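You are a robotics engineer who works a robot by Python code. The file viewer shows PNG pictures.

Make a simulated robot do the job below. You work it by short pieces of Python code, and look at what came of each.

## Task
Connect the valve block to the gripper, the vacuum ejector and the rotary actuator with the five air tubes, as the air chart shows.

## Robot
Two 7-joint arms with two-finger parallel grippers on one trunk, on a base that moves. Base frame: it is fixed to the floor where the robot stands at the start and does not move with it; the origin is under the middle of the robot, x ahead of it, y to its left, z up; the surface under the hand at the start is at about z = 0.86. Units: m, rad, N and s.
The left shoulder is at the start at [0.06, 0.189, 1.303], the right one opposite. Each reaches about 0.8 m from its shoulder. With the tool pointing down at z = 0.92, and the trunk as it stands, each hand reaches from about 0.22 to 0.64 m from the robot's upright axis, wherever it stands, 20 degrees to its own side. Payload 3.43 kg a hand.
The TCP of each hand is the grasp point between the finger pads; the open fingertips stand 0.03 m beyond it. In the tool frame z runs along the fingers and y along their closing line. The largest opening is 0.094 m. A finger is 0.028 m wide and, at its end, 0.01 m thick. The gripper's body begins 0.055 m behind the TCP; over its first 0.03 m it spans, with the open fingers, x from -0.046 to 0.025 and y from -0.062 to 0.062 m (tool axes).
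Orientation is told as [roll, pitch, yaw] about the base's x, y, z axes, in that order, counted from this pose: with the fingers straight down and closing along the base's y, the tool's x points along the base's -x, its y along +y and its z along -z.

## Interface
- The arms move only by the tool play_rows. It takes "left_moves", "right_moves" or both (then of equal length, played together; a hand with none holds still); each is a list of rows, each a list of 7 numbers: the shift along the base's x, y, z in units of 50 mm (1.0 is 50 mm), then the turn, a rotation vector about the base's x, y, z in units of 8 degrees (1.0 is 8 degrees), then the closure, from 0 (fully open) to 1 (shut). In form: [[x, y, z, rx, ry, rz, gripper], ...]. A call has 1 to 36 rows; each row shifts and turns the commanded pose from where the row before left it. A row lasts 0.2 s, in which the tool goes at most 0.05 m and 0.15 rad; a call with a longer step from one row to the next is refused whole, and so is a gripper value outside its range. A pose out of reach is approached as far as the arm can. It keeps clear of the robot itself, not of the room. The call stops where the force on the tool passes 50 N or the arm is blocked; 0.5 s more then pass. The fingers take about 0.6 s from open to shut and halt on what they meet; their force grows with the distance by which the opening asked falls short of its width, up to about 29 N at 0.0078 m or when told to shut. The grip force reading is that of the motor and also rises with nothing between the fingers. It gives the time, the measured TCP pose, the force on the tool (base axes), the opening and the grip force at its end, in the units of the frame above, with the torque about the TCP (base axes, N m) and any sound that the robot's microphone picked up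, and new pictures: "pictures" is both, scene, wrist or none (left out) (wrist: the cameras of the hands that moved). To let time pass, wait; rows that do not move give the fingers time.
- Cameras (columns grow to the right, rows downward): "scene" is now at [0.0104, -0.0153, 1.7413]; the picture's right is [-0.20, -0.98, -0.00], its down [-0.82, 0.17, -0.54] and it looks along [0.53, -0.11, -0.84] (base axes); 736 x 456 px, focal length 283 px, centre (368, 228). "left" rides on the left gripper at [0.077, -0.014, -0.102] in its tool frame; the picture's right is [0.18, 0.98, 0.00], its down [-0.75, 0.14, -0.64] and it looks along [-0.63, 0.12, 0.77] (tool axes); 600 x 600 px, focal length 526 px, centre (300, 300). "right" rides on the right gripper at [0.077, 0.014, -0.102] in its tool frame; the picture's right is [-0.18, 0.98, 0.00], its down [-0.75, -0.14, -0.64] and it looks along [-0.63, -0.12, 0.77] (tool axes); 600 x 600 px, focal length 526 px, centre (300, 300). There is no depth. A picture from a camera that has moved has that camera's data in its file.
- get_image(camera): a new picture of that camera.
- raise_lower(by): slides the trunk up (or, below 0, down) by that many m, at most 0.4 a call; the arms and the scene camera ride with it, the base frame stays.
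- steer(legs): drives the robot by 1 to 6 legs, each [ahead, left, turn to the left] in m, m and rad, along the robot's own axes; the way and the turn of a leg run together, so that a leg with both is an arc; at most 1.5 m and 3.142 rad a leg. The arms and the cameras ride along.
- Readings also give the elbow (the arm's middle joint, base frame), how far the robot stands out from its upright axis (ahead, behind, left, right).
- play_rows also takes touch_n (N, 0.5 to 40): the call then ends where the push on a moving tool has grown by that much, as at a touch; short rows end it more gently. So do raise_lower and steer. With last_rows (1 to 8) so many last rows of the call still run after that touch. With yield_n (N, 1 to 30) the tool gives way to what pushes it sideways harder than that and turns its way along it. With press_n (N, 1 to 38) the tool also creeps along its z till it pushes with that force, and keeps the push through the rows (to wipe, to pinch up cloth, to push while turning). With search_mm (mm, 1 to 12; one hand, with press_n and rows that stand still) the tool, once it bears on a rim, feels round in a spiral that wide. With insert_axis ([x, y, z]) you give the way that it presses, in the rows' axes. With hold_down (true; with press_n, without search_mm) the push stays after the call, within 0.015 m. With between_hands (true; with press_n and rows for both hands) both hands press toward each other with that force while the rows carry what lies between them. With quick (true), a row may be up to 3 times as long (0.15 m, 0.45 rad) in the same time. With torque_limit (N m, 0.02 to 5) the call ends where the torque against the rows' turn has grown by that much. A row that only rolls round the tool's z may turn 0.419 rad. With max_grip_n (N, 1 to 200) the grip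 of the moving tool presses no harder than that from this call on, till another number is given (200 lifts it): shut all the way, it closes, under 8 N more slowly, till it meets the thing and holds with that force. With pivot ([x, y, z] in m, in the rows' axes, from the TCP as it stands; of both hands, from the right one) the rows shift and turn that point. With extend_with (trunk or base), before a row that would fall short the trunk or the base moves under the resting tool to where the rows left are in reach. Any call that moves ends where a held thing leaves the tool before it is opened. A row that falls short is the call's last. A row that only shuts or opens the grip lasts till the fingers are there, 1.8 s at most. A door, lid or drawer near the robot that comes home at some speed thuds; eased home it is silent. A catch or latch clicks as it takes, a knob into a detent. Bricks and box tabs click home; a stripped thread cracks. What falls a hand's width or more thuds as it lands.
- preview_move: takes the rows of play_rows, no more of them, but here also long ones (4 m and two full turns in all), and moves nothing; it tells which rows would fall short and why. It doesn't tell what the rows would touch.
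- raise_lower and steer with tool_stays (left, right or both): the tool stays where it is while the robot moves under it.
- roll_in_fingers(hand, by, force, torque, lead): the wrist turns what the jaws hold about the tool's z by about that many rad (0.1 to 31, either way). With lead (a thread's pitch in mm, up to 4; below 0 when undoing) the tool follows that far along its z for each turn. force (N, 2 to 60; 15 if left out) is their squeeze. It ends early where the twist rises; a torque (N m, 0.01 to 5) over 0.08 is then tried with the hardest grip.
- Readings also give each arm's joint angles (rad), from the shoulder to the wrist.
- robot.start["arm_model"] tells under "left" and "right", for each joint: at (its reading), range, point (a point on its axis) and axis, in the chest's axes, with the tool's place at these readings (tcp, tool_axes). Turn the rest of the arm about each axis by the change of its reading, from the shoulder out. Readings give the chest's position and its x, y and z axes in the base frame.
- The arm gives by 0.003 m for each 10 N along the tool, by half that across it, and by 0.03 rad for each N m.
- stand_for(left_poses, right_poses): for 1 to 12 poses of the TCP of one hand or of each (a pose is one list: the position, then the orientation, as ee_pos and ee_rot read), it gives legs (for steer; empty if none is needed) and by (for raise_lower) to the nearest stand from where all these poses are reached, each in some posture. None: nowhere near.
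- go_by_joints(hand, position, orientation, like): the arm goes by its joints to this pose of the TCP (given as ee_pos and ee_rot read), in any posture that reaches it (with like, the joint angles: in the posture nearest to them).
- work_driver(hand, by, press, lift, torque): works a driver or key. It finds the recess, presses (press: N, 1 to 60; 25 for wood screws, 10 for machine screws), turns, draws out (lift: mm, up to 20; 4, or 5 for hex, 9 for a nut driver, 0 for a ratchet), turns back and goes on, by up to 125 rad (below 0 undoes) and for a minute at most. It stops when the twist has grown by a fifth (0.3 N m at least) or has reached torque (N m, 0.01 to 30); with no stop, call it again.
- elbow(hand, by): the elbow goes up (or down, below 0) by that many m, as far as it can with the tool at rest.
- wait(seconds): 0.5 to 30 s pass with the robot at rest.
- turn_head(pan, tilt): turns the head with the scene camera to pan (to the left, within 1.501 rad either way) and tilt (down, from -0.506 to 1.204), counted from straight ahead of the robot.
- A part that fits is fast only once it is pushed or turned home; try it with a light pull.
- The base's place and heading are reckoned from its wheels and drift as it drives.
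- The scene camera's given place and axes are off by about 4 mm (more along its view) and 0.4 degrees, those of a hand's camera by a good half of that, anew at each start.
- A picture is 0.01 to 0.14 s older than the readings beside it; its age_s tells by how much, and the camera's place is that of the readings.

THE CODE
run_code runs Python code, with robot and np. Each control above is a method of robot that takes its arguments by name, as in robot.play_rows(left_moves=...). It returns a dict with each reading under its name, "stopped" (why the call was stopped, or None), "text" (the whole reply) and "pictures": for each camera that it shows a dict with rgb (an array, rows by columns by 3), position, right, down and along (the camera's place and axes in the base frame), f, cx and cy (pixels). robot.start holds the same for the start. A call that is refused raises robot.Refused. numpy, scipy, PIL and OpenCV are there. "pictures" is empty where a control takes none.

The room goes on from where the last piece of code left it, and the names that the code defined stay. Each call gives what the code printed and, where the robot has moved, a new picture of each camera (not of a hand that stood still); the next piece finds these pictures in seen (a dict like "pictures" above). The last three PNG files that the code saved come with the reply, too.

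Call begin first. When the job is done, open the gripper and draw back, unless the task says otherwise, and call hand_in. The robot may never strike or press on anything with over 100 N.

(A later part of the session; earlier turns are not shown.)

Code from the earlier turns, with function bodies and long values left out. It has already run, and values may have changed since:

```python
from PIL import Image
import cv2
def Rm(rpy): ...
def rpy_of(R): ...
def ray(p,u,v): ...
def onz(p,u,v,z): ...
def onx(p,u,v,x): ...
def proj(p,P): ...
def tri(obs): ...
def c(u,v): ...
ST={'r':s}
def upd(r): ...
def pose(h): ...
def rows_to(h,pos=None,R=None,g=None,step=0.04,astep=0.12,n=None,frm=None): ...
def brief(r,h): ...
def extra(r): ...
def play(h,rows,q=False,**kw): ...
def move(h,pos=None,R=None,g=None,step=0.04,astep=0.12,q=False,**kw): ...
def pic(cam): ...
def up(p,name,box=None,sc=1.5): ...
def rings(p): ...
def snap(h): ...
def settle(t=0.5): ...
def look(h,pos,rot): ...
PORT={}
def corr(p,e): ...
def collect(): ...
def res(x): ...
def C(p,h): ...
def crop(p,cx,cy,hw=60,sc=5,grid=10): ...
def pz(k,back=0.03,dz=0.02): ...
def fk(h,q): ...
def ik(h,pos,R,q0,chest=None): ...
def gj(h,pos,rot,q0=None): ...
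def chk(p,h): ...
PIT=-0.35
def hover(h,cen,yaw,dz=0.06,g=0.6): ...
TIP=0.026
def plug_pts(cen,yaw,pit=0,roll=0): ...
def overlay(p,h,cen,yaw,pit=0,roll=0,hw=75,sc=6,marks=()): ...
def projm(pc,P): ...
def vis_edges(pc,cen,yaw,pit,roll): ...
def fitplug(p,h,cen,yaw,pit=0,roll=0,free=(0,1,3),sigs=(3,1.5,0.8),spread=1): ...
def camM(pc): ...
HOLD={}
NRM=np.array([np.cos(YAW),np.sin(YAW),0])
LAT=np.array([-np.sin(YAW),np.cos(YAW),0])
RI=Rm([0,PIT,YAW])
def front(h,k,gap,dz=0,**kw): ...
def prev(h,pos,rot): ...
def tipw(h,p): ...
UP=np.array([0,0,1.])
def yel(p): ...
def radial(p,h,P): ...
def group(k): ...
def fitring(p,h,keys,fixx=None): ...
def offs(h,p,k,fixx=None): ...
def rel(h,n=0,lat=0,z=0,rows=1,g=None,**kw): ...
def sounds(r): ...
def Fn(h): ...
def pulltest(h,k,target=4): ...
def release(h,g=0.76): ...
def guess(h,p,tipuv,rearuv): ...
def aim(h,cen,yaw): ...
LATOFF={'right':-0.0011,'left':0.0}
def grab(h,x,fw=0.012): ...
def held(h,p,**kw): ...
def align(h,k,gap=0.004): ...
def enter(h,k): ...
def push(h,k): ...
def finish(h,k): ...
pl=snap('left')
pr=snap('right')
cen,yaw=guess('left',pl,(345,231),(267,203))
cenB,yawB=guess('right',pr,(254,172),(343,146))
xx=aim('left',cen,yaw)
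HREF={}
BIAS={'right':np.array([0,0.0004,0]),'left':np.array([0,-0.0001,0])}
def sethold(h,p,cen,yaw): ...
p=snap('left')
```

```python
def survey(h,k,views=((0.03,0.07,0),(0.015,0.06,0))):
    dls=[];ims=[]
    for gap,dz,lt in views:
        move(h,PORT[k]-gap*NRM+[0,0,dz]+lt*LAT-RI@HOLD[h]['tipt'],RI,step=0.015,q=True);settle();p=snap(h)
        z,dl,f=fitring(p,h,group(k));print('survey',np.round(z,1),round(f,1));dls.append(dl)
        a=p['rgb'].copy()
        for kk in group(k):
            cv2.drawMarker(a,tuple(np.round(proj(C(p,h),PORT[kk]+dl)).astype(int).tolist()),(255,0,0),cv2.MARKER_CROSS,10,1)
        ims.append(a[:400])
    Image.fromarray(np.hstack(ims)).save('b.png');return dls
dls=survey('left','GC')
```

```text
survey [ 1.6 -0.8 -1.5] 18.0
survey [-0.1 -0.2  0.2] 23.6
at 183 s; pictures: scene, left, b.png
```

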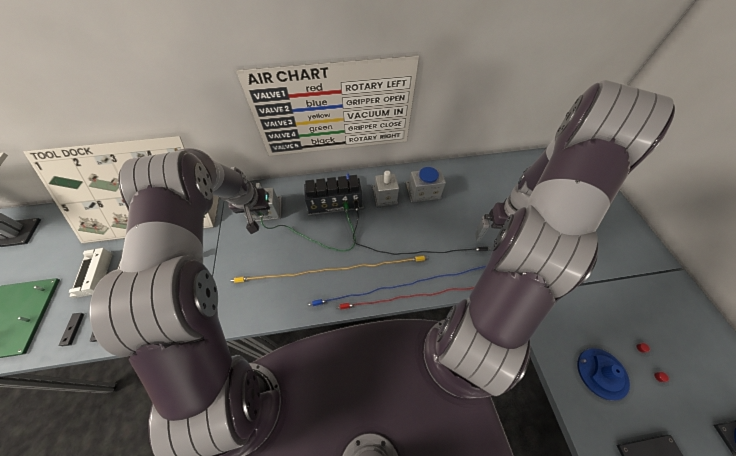

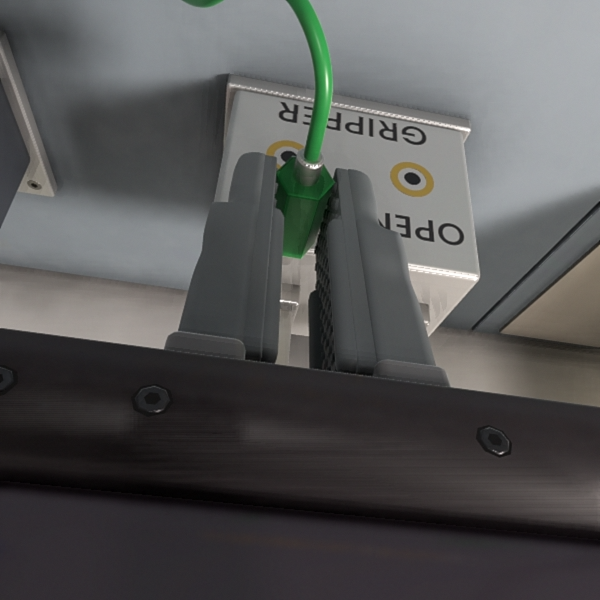

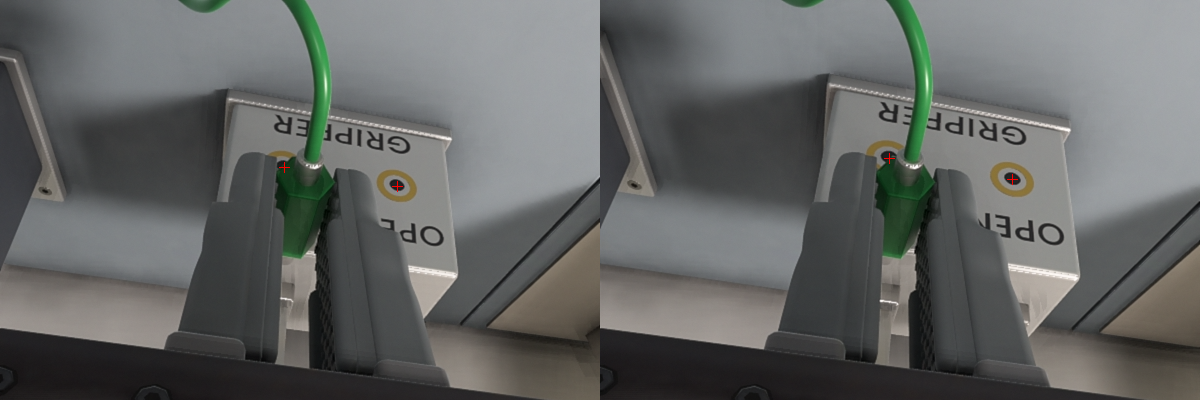

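```python
gm=(PORT['GO']+PORT['GC'])/2
PORT['GO']=gm+0.026*LAT;PORT['GC']=gm-0.026*LAT
z,dl,f=fitring(snap('left'),'left',['GO','GC']);print(z,f)
dls=survey('left','GC',views=((0.01,0.065,0.0),(0.02,0.06,-0.012)))
dl=np.mean(dls+[dl],axis=0)
for k in ('GO','GC'): PORT[k]=PORT[k]+dl;print(PORT[k])
def align2(h,k,gap=0.004):
    front(h,k,0.012,0.015,step=0.01,q=True);front(h,k,0.006,0.0,step=0.005,q=True,touch_n=6);settle()
    for i in range(4):
        p=snap(h);e,_=offs(h,p,k,fixx=0);e=e-BIAS[h]
        if abs(e[1])<0.0005 and abs(e[2])<0.0006 and abs(e[0]-gap)<0.0025: break
        d=np.array([e[0]-gap,e[1],e[2]])
        if np.linalg.norm(d)>0.01: print('far');break
        r=rel(h,*d,rows=2,q=True,touch_n=6);settle()
        if r['stopped']: print(r['stopped']);break
    p=snap(h);Image.fromarray(ringov(h,p,k)).save('a.png');return p
def ringov(h,p,k,hw=70,sc=6):
    z,dl,f=fitring(p,h,group(k),0);t,ax=tipw(h,p);pc=C(p,h)
    a=held(h,p,hw=hw,sc=sc);c0=proj(pc,t-TIP*ax).astype(int);an=np.linspace(0,2*np.pi,40)
    for rr in (0.0034,0.0062,0.00975):
        uv=projm(pc,PORT[k]+dl+rr*(np.cos(an)[:,None]*LAT+np.sin(an)[:,None]*UP))
        cv2.polylines(a,[np.round((uv-c0+hw)*sc).astype(np.int32)],True,(255,60,60),1)
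    return a
align2('left','GC')
```

```text
[-1.1645 -0.2962  1.0523] 22.048910555519196
survey [-1.2 -0.9  1.4] 24.5
survey [ 1.2 -0.1  0.7] 17.5
[0.7134 0.2508 0.9019]
[0.7102 0.1989 0.9019]
  ring shift [ 0.   0.8 -0.5] score 17.8 | hole-tip (n,lat,z) mm [ 6.5 -0.4 -2. ] axis lat,z 0.007 -0.006
  ring shift [0.  0.5 0.7] score 20.3 | hole-tip (n,lat,z) mm [ 2.9 -0.5 -0.3] axis lat,z 0.009 -0.007
at 189 s; pictures: scene, left, b.png, a.png
```

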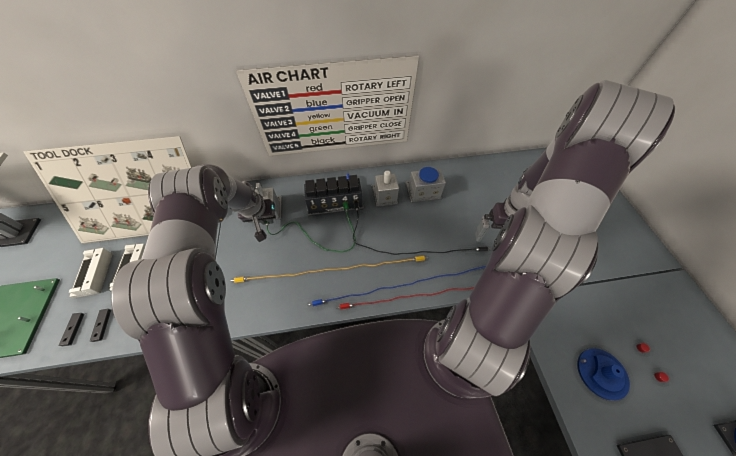

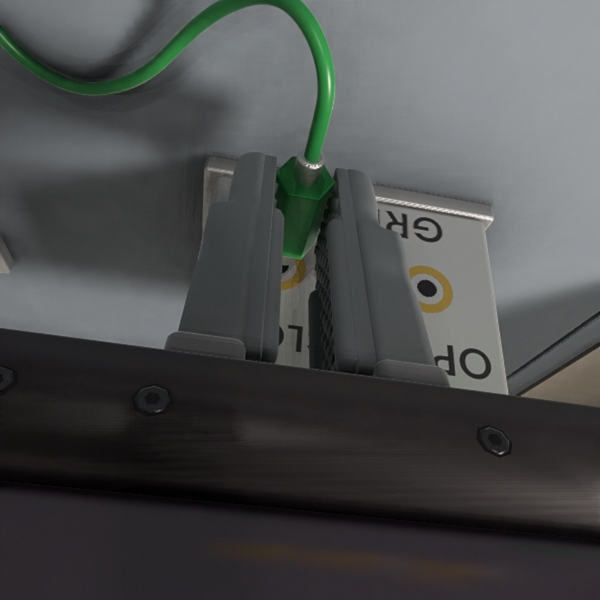

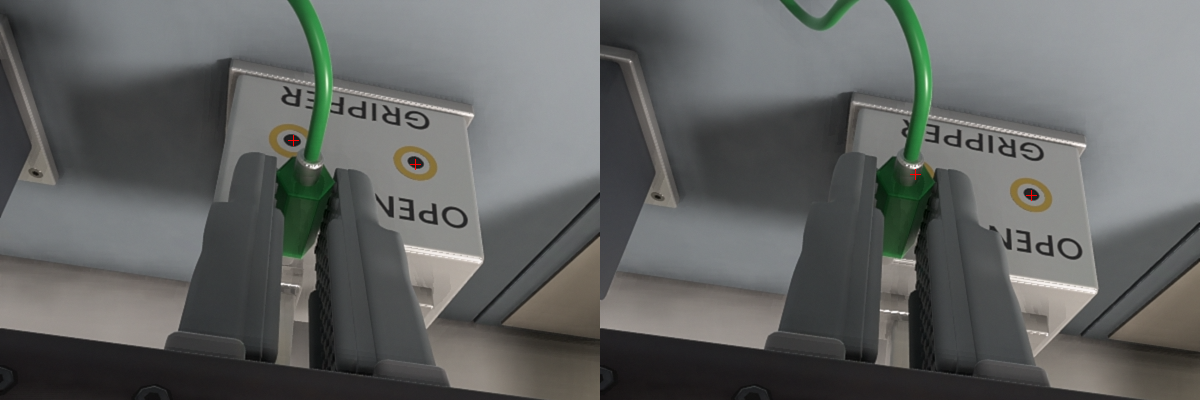

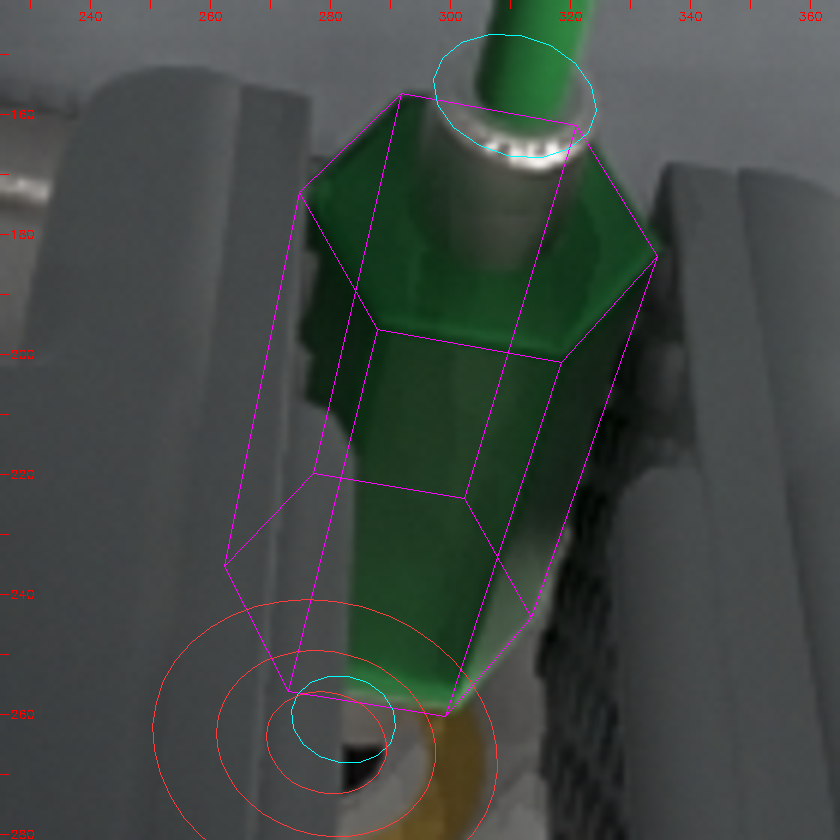

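```python
FIXX={'V':None}
_offs=offs
def offs(h,p,k,fixx='auto'):
    if fixx=='auto': fixx=None if (k[0]=='V' and k!='VA') else 0
    return _offs(h,p,k,fixx)
rel('left',0,-0.0009,0,rows=1,q=True);settle();offs('left',snap('left'),'GC')
e=enter('left','GC')
```

```text
ring shift [ 0.  -0.1  0. ] score 22.0 | hole-tip (n,lat,z) mm [2.7 0.4 1. ] axis lat,z 0.008 -0.007
left pos [0.674  0.2024 0.9305] rot [ 0.    -0.347 -0.053] F [-1.0, 0.8, 0.3] T [-0.03, -0.01, 0.0] w 0.0147 gf 26.3 | stop: None | t 192.4
stopped in row 6 (left hand): the force on the tool changed by as much as was asked; the commanded pose now lies on the row's line, as far along as the tool got
  ring shift [ 0.  -0.3 -0.3] score 25.8 | hole-tip (n,lat,z) mm [-0.4  0.3  0. ] axis lat,z 0.008 -0.008
at 192 s; pictures: scene, left, a.png
```

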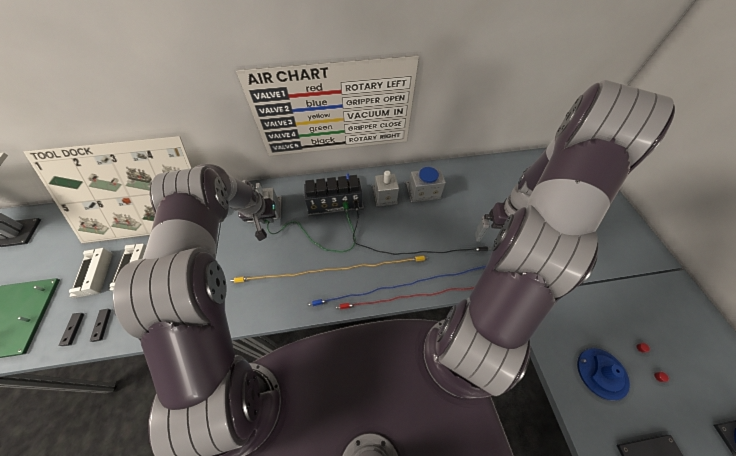

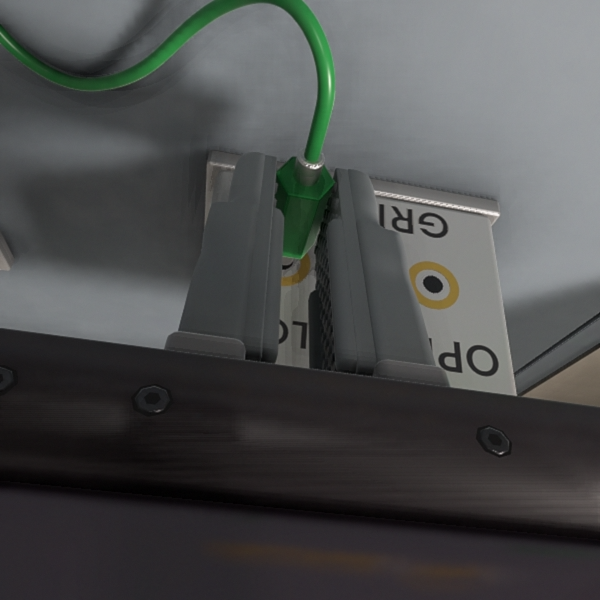

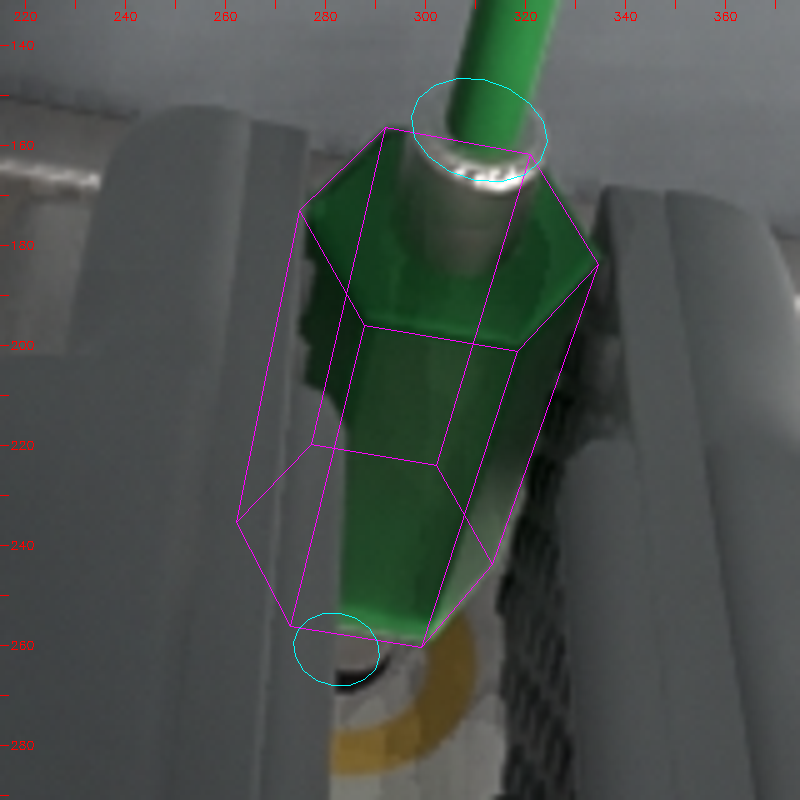

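```python
rel('left',-0.002,0,0.001,rows=2,q=True);settle();offs('left',snap('left'),'GC')
e=enter('left','GC')
```

```text
ring shift [ 0.  -0.1  0.8] score 25.0 | hole-tip (n,lat,z) mm [ 1.3  0.9 -0.4] axis lat,z 0.009 -0.007
left pos [0.6746 0.2035 0.9318] rot [ 0.    -0.345 -0.053] F [-0.8, -1.5, -0.8] T [-0.01, -0.01, -0.06] w 0.0147 gf 25.9 | stop: None | t 195.3
stopped in row 4 (left hand): the force on the tool changed by as much as was asked; the commanded pose now lies on the row's line, as far along as the tool got
  ring shift [ 0.  -1.5 -0.4] score 26.5 | hole-tip (n,lat,z) mm [-1.4  0.7 -0.9] axis lat,z 0.007 -0.007
at 195 s; pictures: scene, a.png
```

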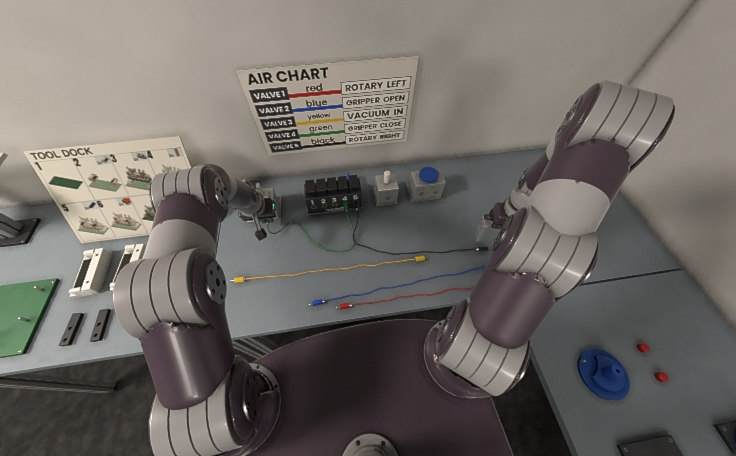

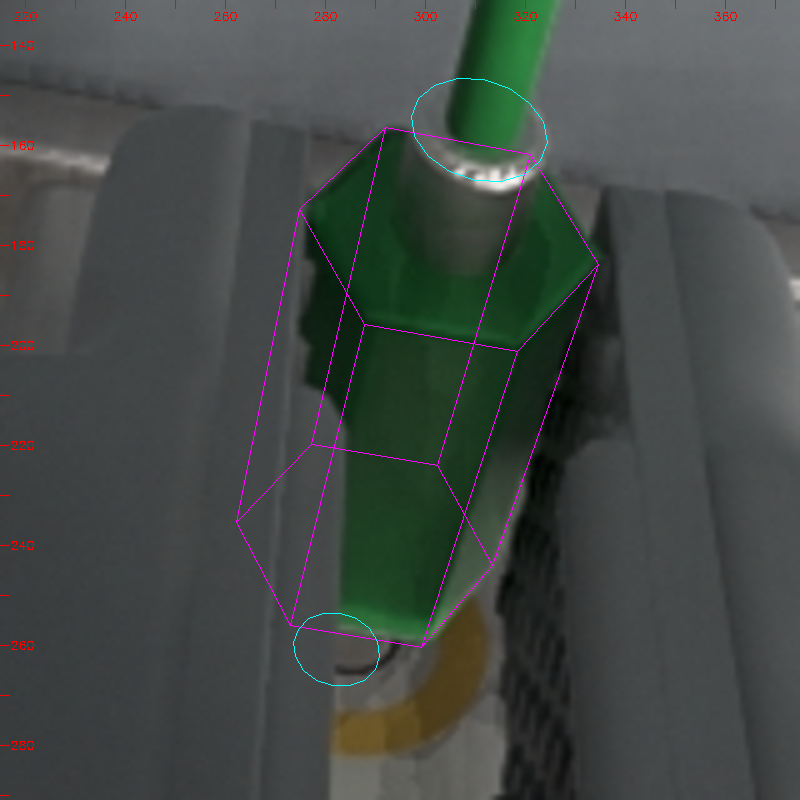

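```python
def search(h,k,mm=2,N=10):
    r=play(h,[[0,0,0,0,0,0,1.0]]*3,press_n=N,search_mm=mm,insert_axis=[float(v) for v in NRM]);settle();brief(ST['r'],h)
    p=snap(h);e,_=offs(h,p,k);Image.fromarray(ringov(h,p,k)).save('a.png');return r,e
r,e=search('left','GC')
```

```text
left pos [0.683  0.1993 0.9326] rot [ 0.09  -0.321 -0.085] F [-4.1, -2.0, 2.3] T [-0.07, 0.01, -0.04] w 0.0147 gf 26.4 | stop: stopped in row 3 (left hand): it sank and bears again, or is held from two sides; the commanded pose is now the measured one | t 210.4
   >> left joints allow a turn about the tool's z of: [3.142, -2.967]
   >> the left tool went since the first touch: [0.0073, -0.0025, 0.0002]
   >> heard: snap
   >> stopped in row 3 (left hand): it sank and bears again, or is held from two sides; the commanded pose is now the measured one
left pos [0.683  0.1993 0.9326] rot [ 0.09  -0.321 -0.085] F [-4.6, -2.4, 2.1] T [-0.07, 0.04, -0.05] w 0.0147 gf 26.5 | stop: None | t 210.9
  ring shift [ 0.   1.8 -0.2] score 25.3 | hole-tip (n,lat,z) mm [-9.3  1.2 -1.3] axis lat,z 0.008 -0.033
at 211 s; pictures: scene, left, a.png
```

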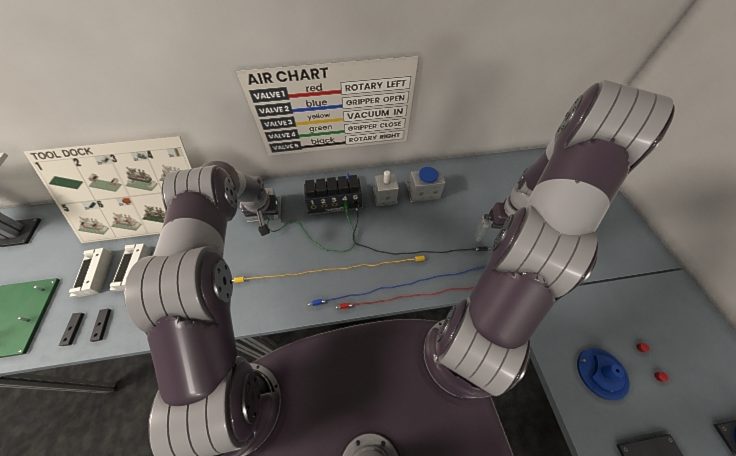

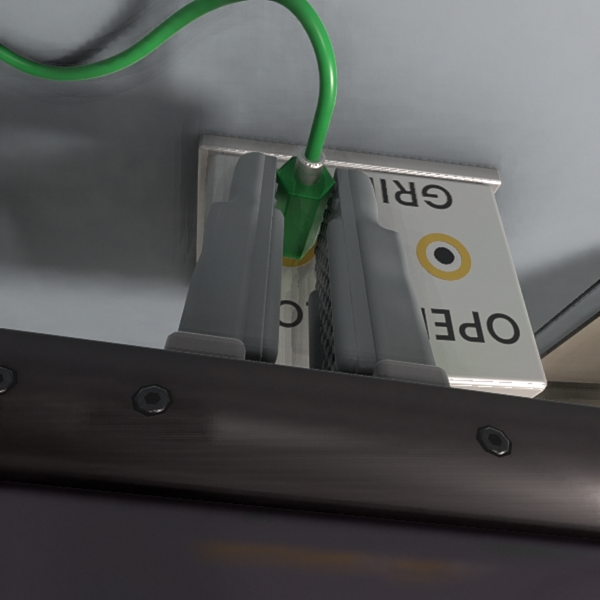

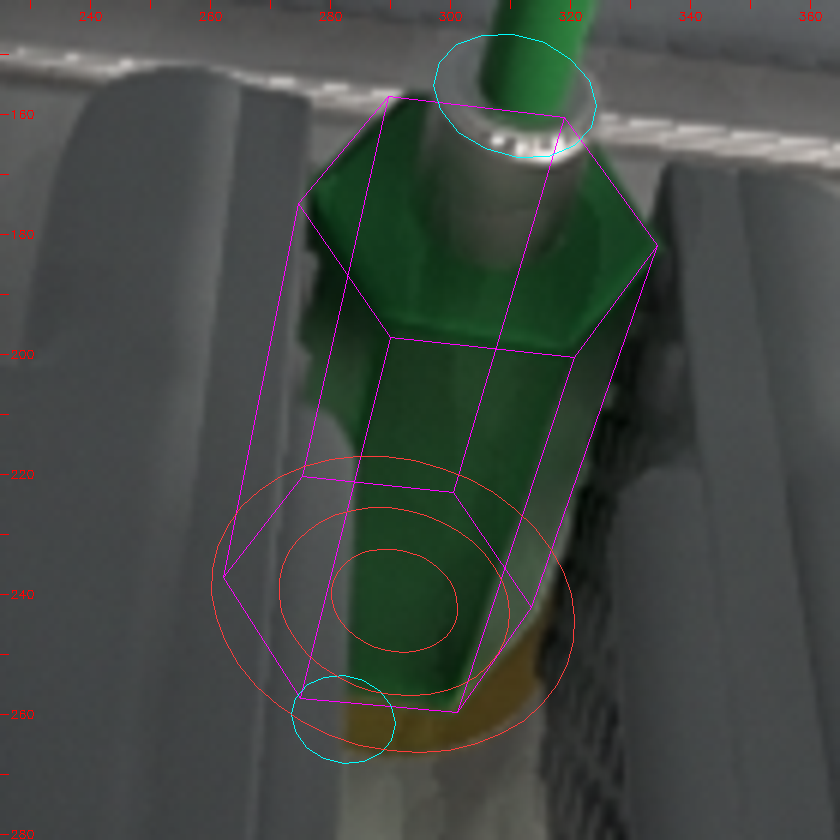

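```python
print(_offs('left',snap('left'),'GC',None))
for i in range(4):
    r=rel('left',0.0015,rows=2,q=True,touch_n=12);r2=settle();print(r2['left_force'],sounds(r),r['stopped']);_offs('left',snap('left'),'GC',None)
    if -Fn('left')>12: break
p1=snap('left')
pulltest('left','GC');p2=snap('left');_offs('left',p2,'GC',None)
Image.fromarray(np.hstack([crop(p1,300,225,70,5),crop(p2,300,225,70,5)])).save('a.png')
```

```text
ring shift [-0.1  1.8 -0.2] score 24.7 | hole-tip (n,lat,z) mm [-9.4  1.2 -1.3] axis lat,z 0.008 -0.033
(array([-0.0094,  0.0012, -0.0013]), array([ 0.    ,  0.0018, -0.0002]))
[-6.1, -2.5, 2.3] [] None
  ring shift [-0.   1.8 -0.2] score 26.2 | hole-tip (n,lat,z) mm [-9.4  1.2 -1.3] axis lat,z 0.009 -0.034
[-9.4, -4.3, 4.4] [] None
  ring shift [-0.4  0.7 -1.1] score 25.9 | hole-tip (n,lat,z) mm [-9.3  1.2 -1.3] axis lat,z 0.007 -0.036
[-10.1, -2.8, 3.8] [] None
  ring shift [ 0.7  0.5 -1.5] score 25.1 | hole-tip (n,lat,z) mm [-9.2  1.3 -1.4] axis lat,z 0.007 -0.04
[-10.3, -2.0, 3.2] [] None
  ring shift [ 1.1  1.6 -0.1] score 24.1 | hole-tip (n,lat,z) mm [-10.6   1.3  -1.3] axis lat,z 0.009 -0.038
0 [0.6852 0.1983 0.9314] [-8.3, -3.6, 2.7] [] []
1 [0.6851 0.1982 0.9313] [-5.1, -2.2, 2.7] [] []
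2 [0.685  0.1982 0.9311] [-1.2, -1.9, 1.6] [] []
3 [0.685  0.1983 0.9311] [0.2, -4.0, 0.4] [] []
4 [0.685  0.1983 0.9311] [0.6, -3.0, 0.0] [] []
5 [0.6849 0.1982 0.931 ] [4.1, -2.5, -1.0] [] []
  ring shift [0.  0.9 0.3] score 24.2 | hole-tip (n,lat,z) mm [-12.5   0.2   0.1] axis lat,z 0.008 -0.022
  ring shift [ 2.   2.1 -1.3] score 26.1 | hole-tip (n,lat,z) mm [-10.5   1.3  -1.4] axis lat,z 0.008 -0.022
at 222 s; pictures: scene, a.png
```

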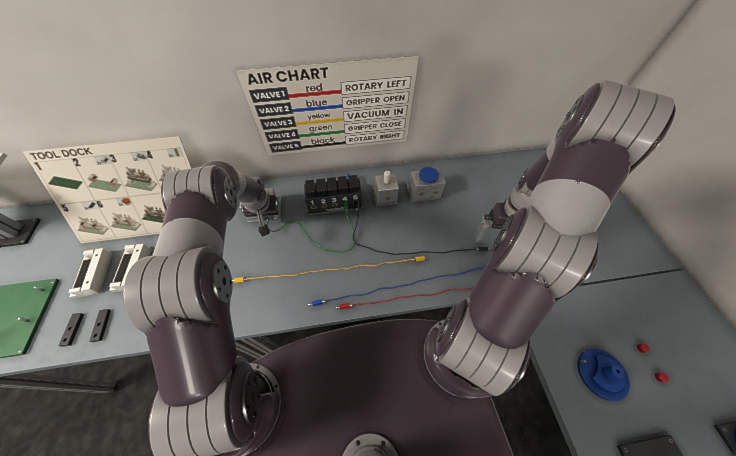

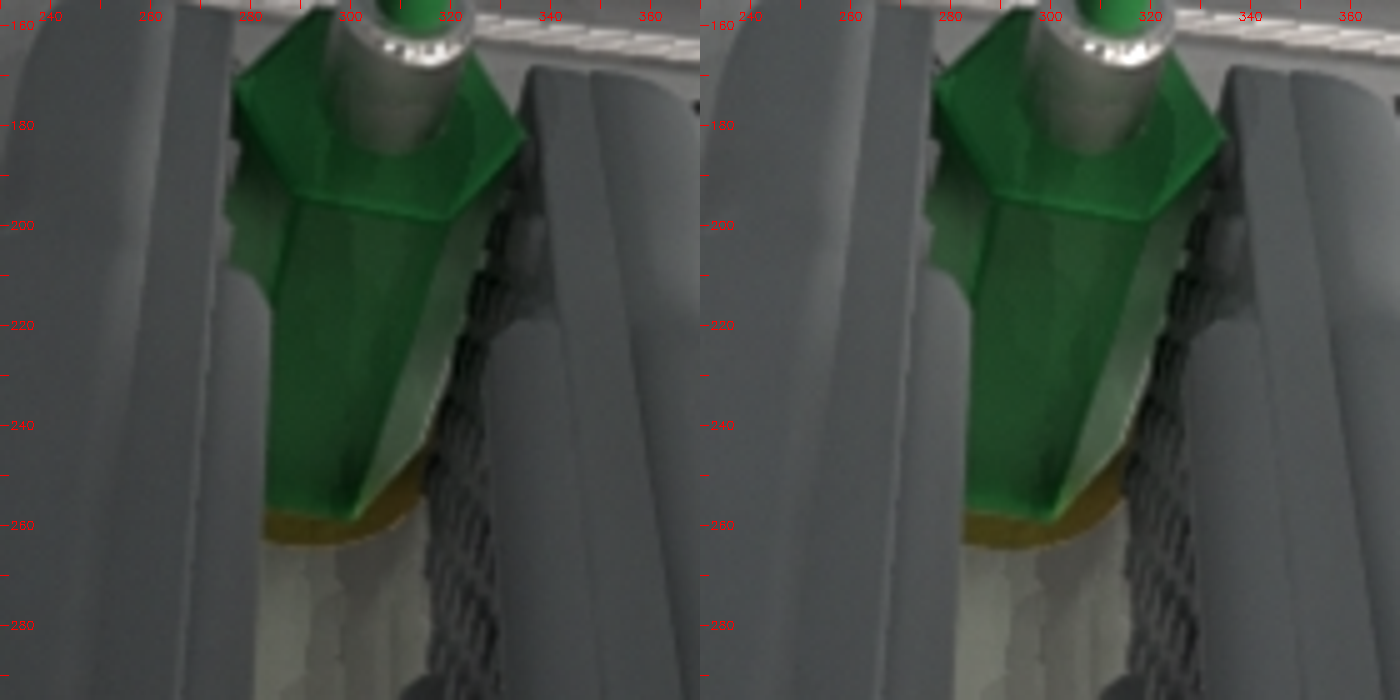

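```python
def bottom(h,k,N=15):
    tot=0
    for i in range(10):
        r=rel(h,0.002,rows=2,q=True,touch_n=15);r2=settle();tot+=0.002
        print('  F',r2[h+'_force'],np.array(r2[h+'_ee_pos']),sounds(r))
        if -Fn(h)>N: break
    return _offs(h,snap(h),k,None)
def unload(h):
    for i in range(10):
        if Fn(h)>-3: break
        rel(h,-0.002,rows=2,q=True);settle()
    print('  unloaded',ST['r'][h+'_force'])
def release(h,g=0.76):
    if Fn(h)>2: rel(h,0.0015,0,0.0005,rows=1,q=True)
    play(h,[[0,0,0,0,0,0,g]]*2,q=True)
    r=rel(h,-0.012,0,0.03,rows=4,q=True); print(r['stopped'],sounds(r))
    r=rel(h,-0.03,0,0.03,rows=3); return r
bottom('left','GC');unload('left');release('left');settle()
```

```text
F [-0.2, -2.9, 1.5] [0.6849 0.1983 0.9311] []
  F [-2.2, -3.6, 2.7] [0.685  0.1983 0.9311] []
  F [-7.1, -1.3, 4.2] [0.6852 0.1981 0.9313] []
  F [-10.2, -0.7, 5.1] [0.6852 0.1981 0.9313] []
  F [-14.5, -0.3, 5.3] [0.6853 0.198  0.9314] []
  F [-17.2, 0.6, 4.1] [0.6855 0.198  0.9315] []
  ring shift [0.  0.9 0. ] score 24.7 | hole-tip (n,lat,z) mm [-10.9   1.2  -1.1] axis lat,z 0.013 -0.044
  unloaded [-0.2, -3.6, 1.1]
None []
left pos [0.6423 0.2029 0.9899] rot [ 0.087 -0.322 -0.084] F [-0.4, 0.1, -1.4] T [-0.01, -0.01, -0.01] w 0.0227 gf 0.1 | stop: None | t 237.6
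   >> left joints allow a turn about the tool's z of: [3.142, -2.967]
at 238 s; pictures: scene, left
```

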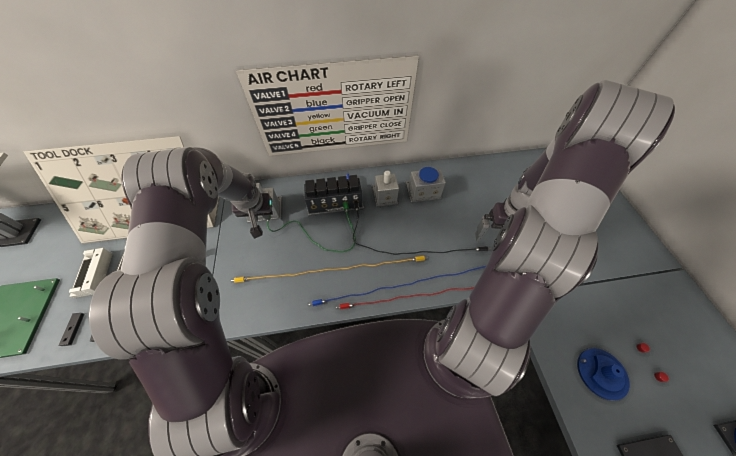

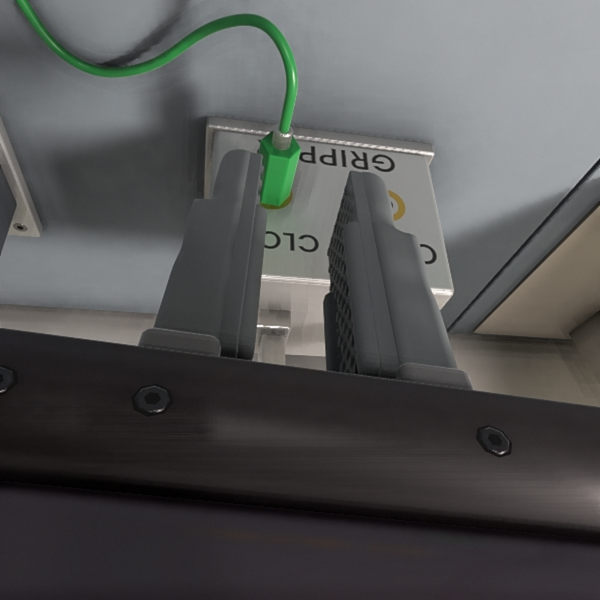

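```python
move('left',[0.5,0.3,1.05],[0,0,0],g=0,q=True)
prev('right',[cenB[0],cenB[1],0.98],[0,PIT,yawB])
xx=aim('right',cenB,yawB)
```

```text
every row is in reach
right pos [ 0.4485 -0.4579  0.9804] rot [-0.001 -0.348 -1.754] F [0.4, 0.9, -0.2] T [0.02, 0.01, -0.03] w 0.0381 gf 0.0 | stop: None | t 242.6
   >> right joints allow a turn about the tool's z of: [1.222, -5.236]
right pos [ 0.4493 -0.4583  0.9212] rot [-0.003 -0.347 -1.751] F [0.6, -0.8, -0.2] T [0.0, 0.03, 0.02] w 0.0381 gf 0.0 | stop: None | t 243.9
   >> right joints allow a turn about the tool's z of: [1.222, -5.585]
guess [ 0.447  -0.4698  0.865 ] -1.7534169910082846 fit [ 0.447  -0.468   0.865  -1.7408  0.      0.    ] -0.42608601982494615 [0.559, 0.714, 0.656, 1.473, -1.115, 0.361, 2.262]
at 244 s; pictures: scene, right, left, a.png
```

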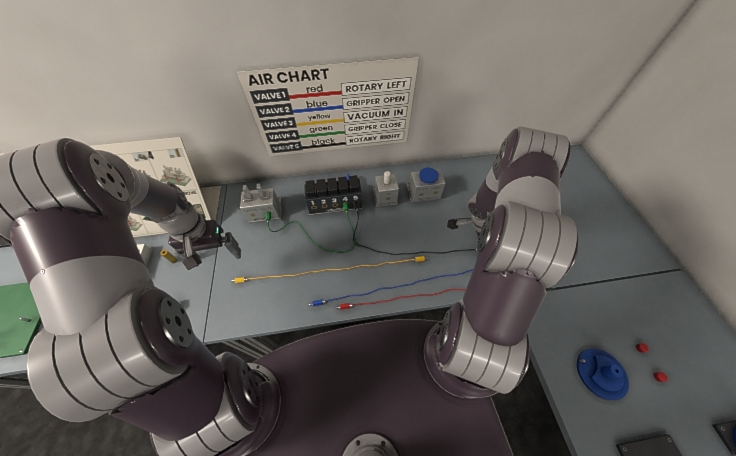

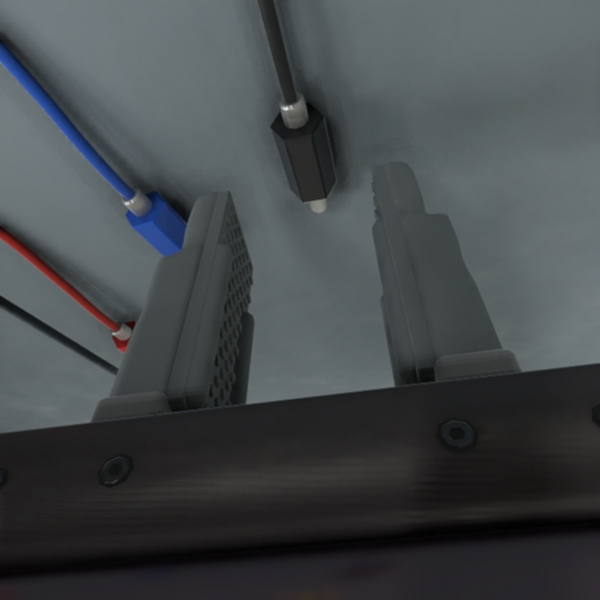

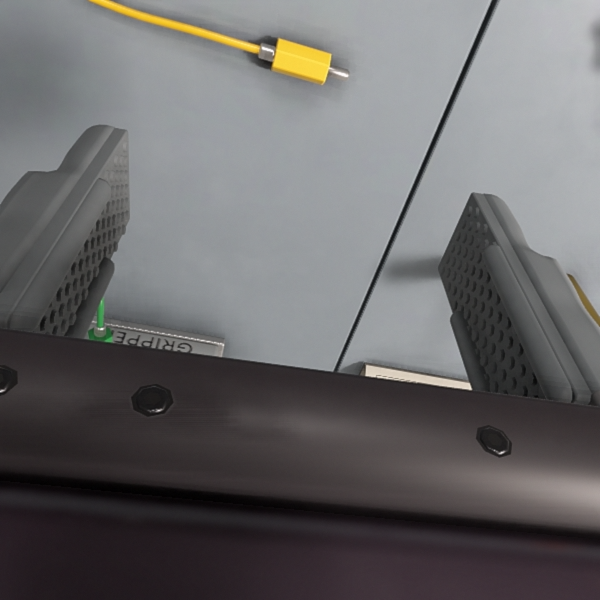

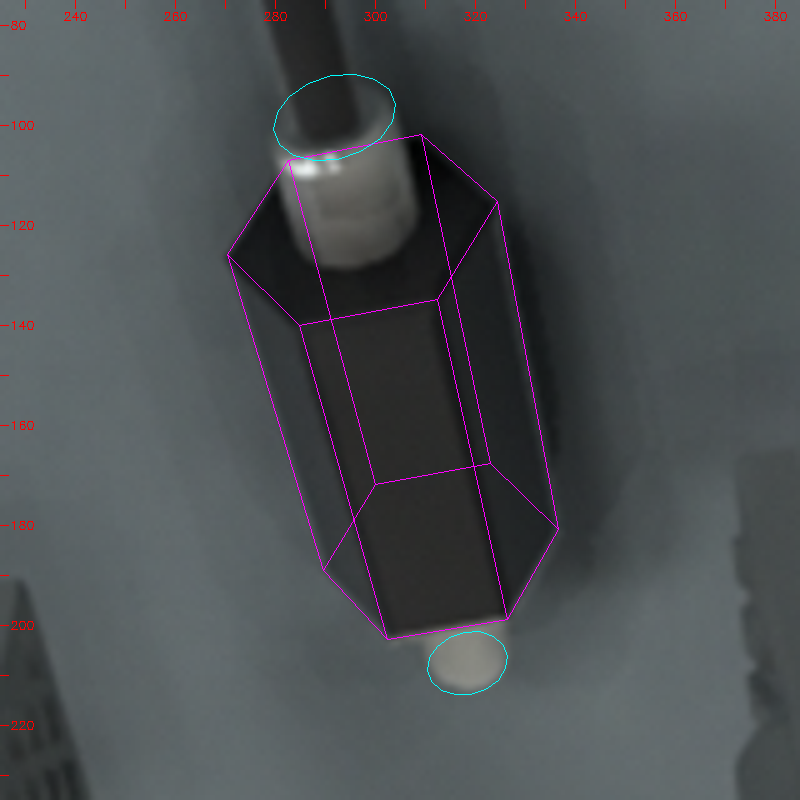

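```python
grab('right',xx,fw=0.0125)
```

```text
right pos [ 0.4494 -0.4569  0.8985] rot [-0.002 -0.356 -1.742] F [0.4, -0.4, 0.0] T [-0.01, 0.03, 0.02] w 0.0327 gf 0.0 | stop: None | t 245.3
   >> right joints allow a turn about the tool's z of: [1.222, -5.585]
corr -0.0024360108227300305 0.00033325595988698074 0.010709190920099365
right pos [ 0.4514 -0.4546  0.8932] rot [-0.004 -0.356 -1.733] F [-0.2, -0.2, 0.7] T [0.0, -0.03, -0.02] w 0.0327 gf 0.0 | stop: stopped in row 8 (right hand): the force on the tool changed by as much as was asked; the commanded pose now lies on the row's line, as far along as the tool got | t 248.8
right pos [ 0.4509 -0.4551  0.8934] rot [-0.003 -0.354 -1.731] F [-1.2, -0.6, 0.5] T [0.02, -0.01, 0.0] w 0.0148 gf 26.3 | stop: None | t 250.8
   >> right joints allow a turn about the tool's z of: [1.222, -5.76]
open fit 0.01296363339097767 -0.0021143482841381716 shut fit 0.014503386427292313 -0.0009486390677021214 z 0.8931
height fix mm 1.0
[-0.0271 -0.002   0.0389]
right pos [ 0.4481 -0.4536  0.9336] rot [-0.003 -0.354 -1.731] F [-0.2, 0.0, 0.0] T [-0.01, -0.03, 0.0] w 0.0148 gf 26.5 | stop: None | t 252.5
   >> right joints allow a turn about the tool's z of: [1.222, -5.585]
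at 253 s; pictures: scene, right, a.png
```

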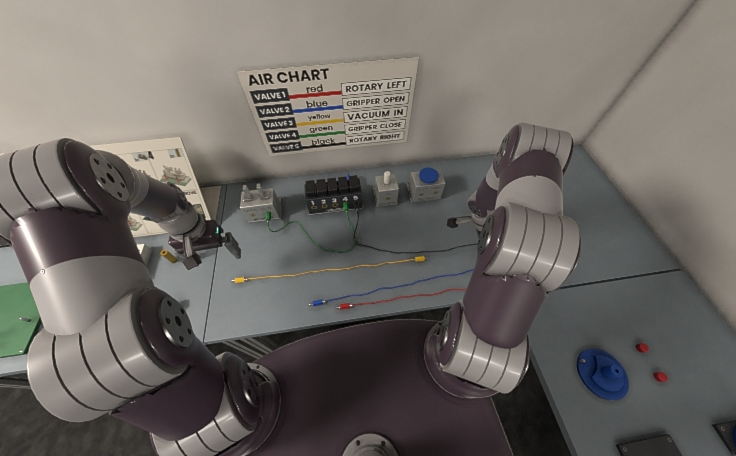

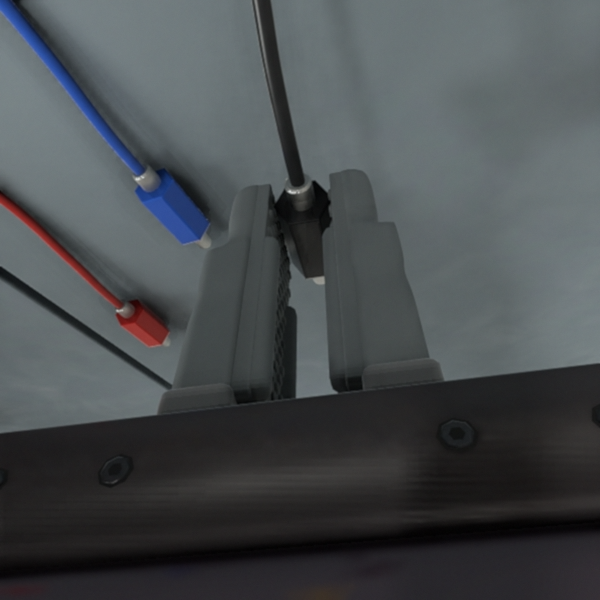

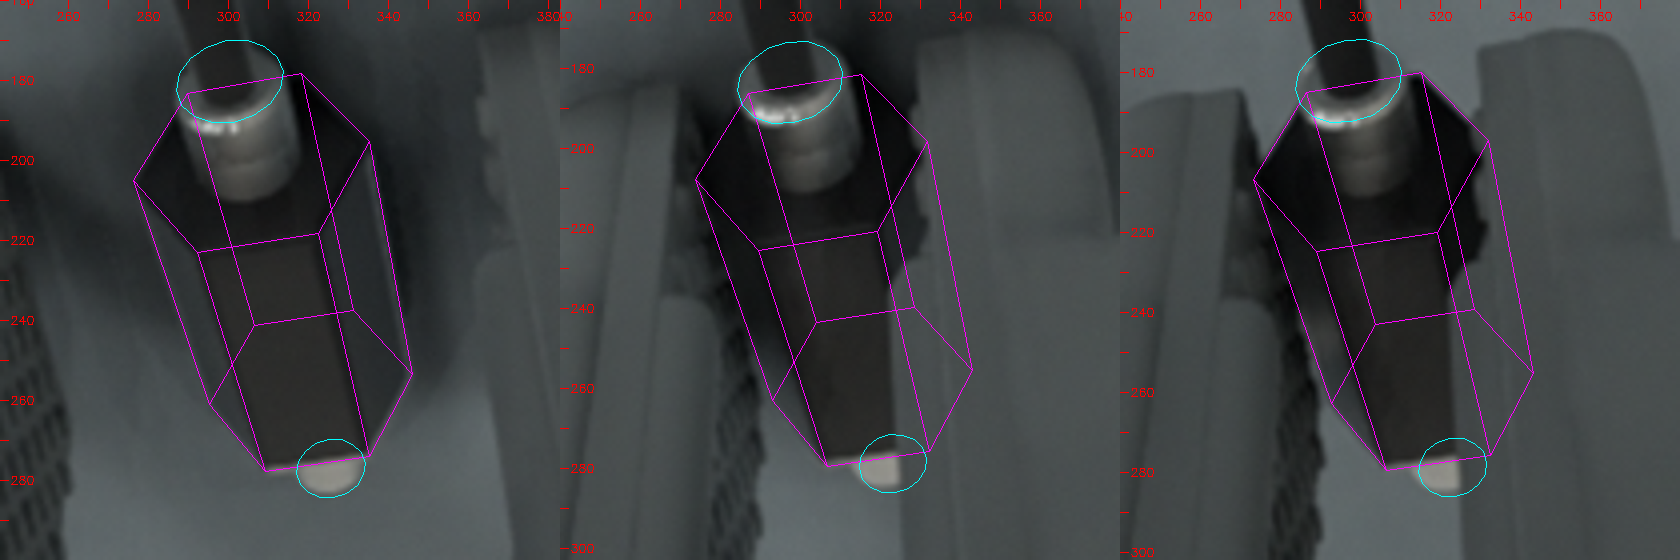

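```python
BIAS['right']=np.array([0,-0.0002,0])
move('right',[0.54,-0.40,0.97],[0,PIT,-0.9],step=0.02,astep=0.08)
front('right','RR',0.04,0.06,step=0.02,astep=0.08);print(ST['r']['right_joint angles'])
rm=(PORT['RL']+PORT['RR'])/2;PORT['RL']=rm+0.026*LAT;PORT['RR']=rm-0.026*LAT
dls=survey('right','RR',views=((0.015,0.07,0.0),(0.01,0.068,0.005)))
```

```text
right pos [ 0.5398 -0.4007  0.9697] rot [ 0.003 -0.352 -0.906] F [0.1, -0.2, 0.4] T [0.03, 0.03, 0.0] w 0.0148 gf 26.1 | stop: None | t 255.6
   >> right joints allow a turn about the tool's z of: [2.094, -5.061]
right pos [ 0.5962 -0.3737  0.9895] rot [ 0.006 -0.349 -0.062] F [0.9, -0.2, 0.1] T [0.01, -0.02, 0.02] w 0.0148 gf 26.2 | stop: None | t 259.1
   >> right joints allow a turn about the tool's z of: [4.014, -2.269]
[0.438, 0.593, 0.567, 1.4, 0.489, 0.288, -0.829]
survey [ 2.6  0.3 -0.1] 22.1
survey [ 2.2  0.7 -0.2] 22.1
at 262 s; pictures: scene, right, b.png
```

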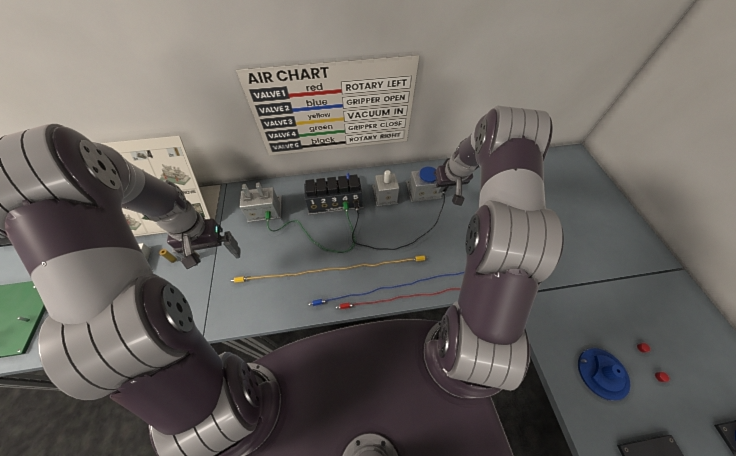

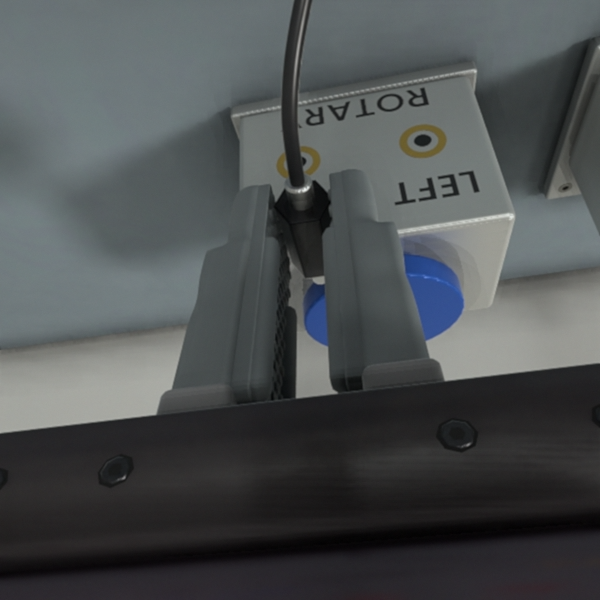

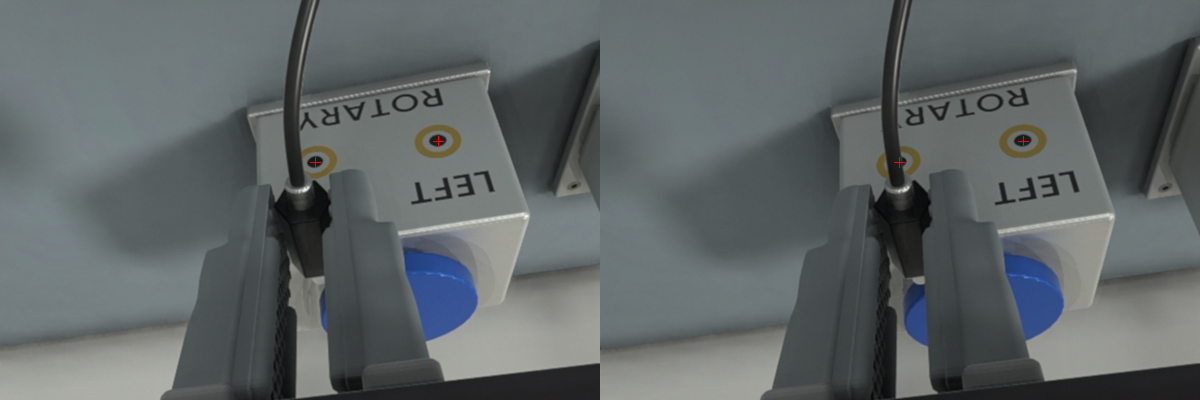

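```python
dl=np.mean(dls,axis=0)
for k in ('RL','RR'): PORT[k]=PORT[k]+dl
def align2(h,k,gap=0.004,free=True):
    front(h,k,0.012,0.015,step=0.01,q=True);front(h,k,0.006,0.0,step=0.005,q=True,touch_n=6);settle()
    for i in range(4):
        p=snap(h);e,_=_offs(h,p,k,0)
        if free:
            e2,_=_offs(h,p,k,None)
            if abs(e2[0]-e[0])<0.003: e=e2
        e=e-BIAS[h]
        if abs(e[1])<0.0004 and abs(e[2])<0.0005 and abs(e[0]-gap)<0.0025: break
        d=np.array([e[0]-gap,e[1],e[2]])
        if np.linalg.norm(d)>0.01: print('far');break
        r=rel(h,*d,rows=2,q=True,touch_n=6);settle()
        if r['stopped']: print(r['stopped']);break
    p=snap(h);Image.fromarray(ringov(h,p,k)).save('b.png');return p
align2('right','RR');e=enter('right','RR')
```

```text
ring shift [ 0.  -0.5  0.5] score 26.3 | hole-tip (n,lat,z) mm [ 7.3 -1.4 -0.4] axis lat,z 0.005 -0.004
  ring shift [ 0.5 -0.4  0.2] score 26.4 | hole-tip (n,lat,z) mm [ 7.7 -1.3 -0.7] axis lat,z 0.005 -0.004
  ring shift [ 0.   0.1 -0.6] score 26.4 | hole-tip (n,lat,z) mm [ 4.9 -0.8  0.1] axis lat,z 0.006 -0.005
  ring shift [ 0.   0.1 -0.7] score 26.4 | hole-tip (n,lat,z) mm [ 4.9 -0.8  0.1] axis lat,z 0.006 -0.005
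  ring shift [0.  0.9 0.1] score 27.0 | hole-tip (n,lat,z) mm [ 2.5 -0.2  0.1] axis lat,z 0.006 -0.004
  ring shift [0.  0.9 0.1] score 27.0 | hole-tip (n,lat,z) mm [ 2.6 -0.2  0.1] axis lat,z 0.006 -0.004
right pos [ 0.639  -0.3765  0.9316] rot [ 0.009 -0.349 -0.06 ] F [0.5, 1.8, -0.3] T [0.08, -0.01, 0.07] w 0.0148 gf 26.6 | stop: None | t 269.6
stopped in row 6 (right hand): the force on the tool changed by as much as was asked; the commanded pose now lies on the row's line, as far along as the tool got
  ring shift [0.  0.9 0.2] score 24.9 | hole-tip (n,lat,z) mm [-0.3  0.1 -0.7] axis lat,z 0.009 -0.004
at 270 s; pictures: scene, right, b.png, a.png
```

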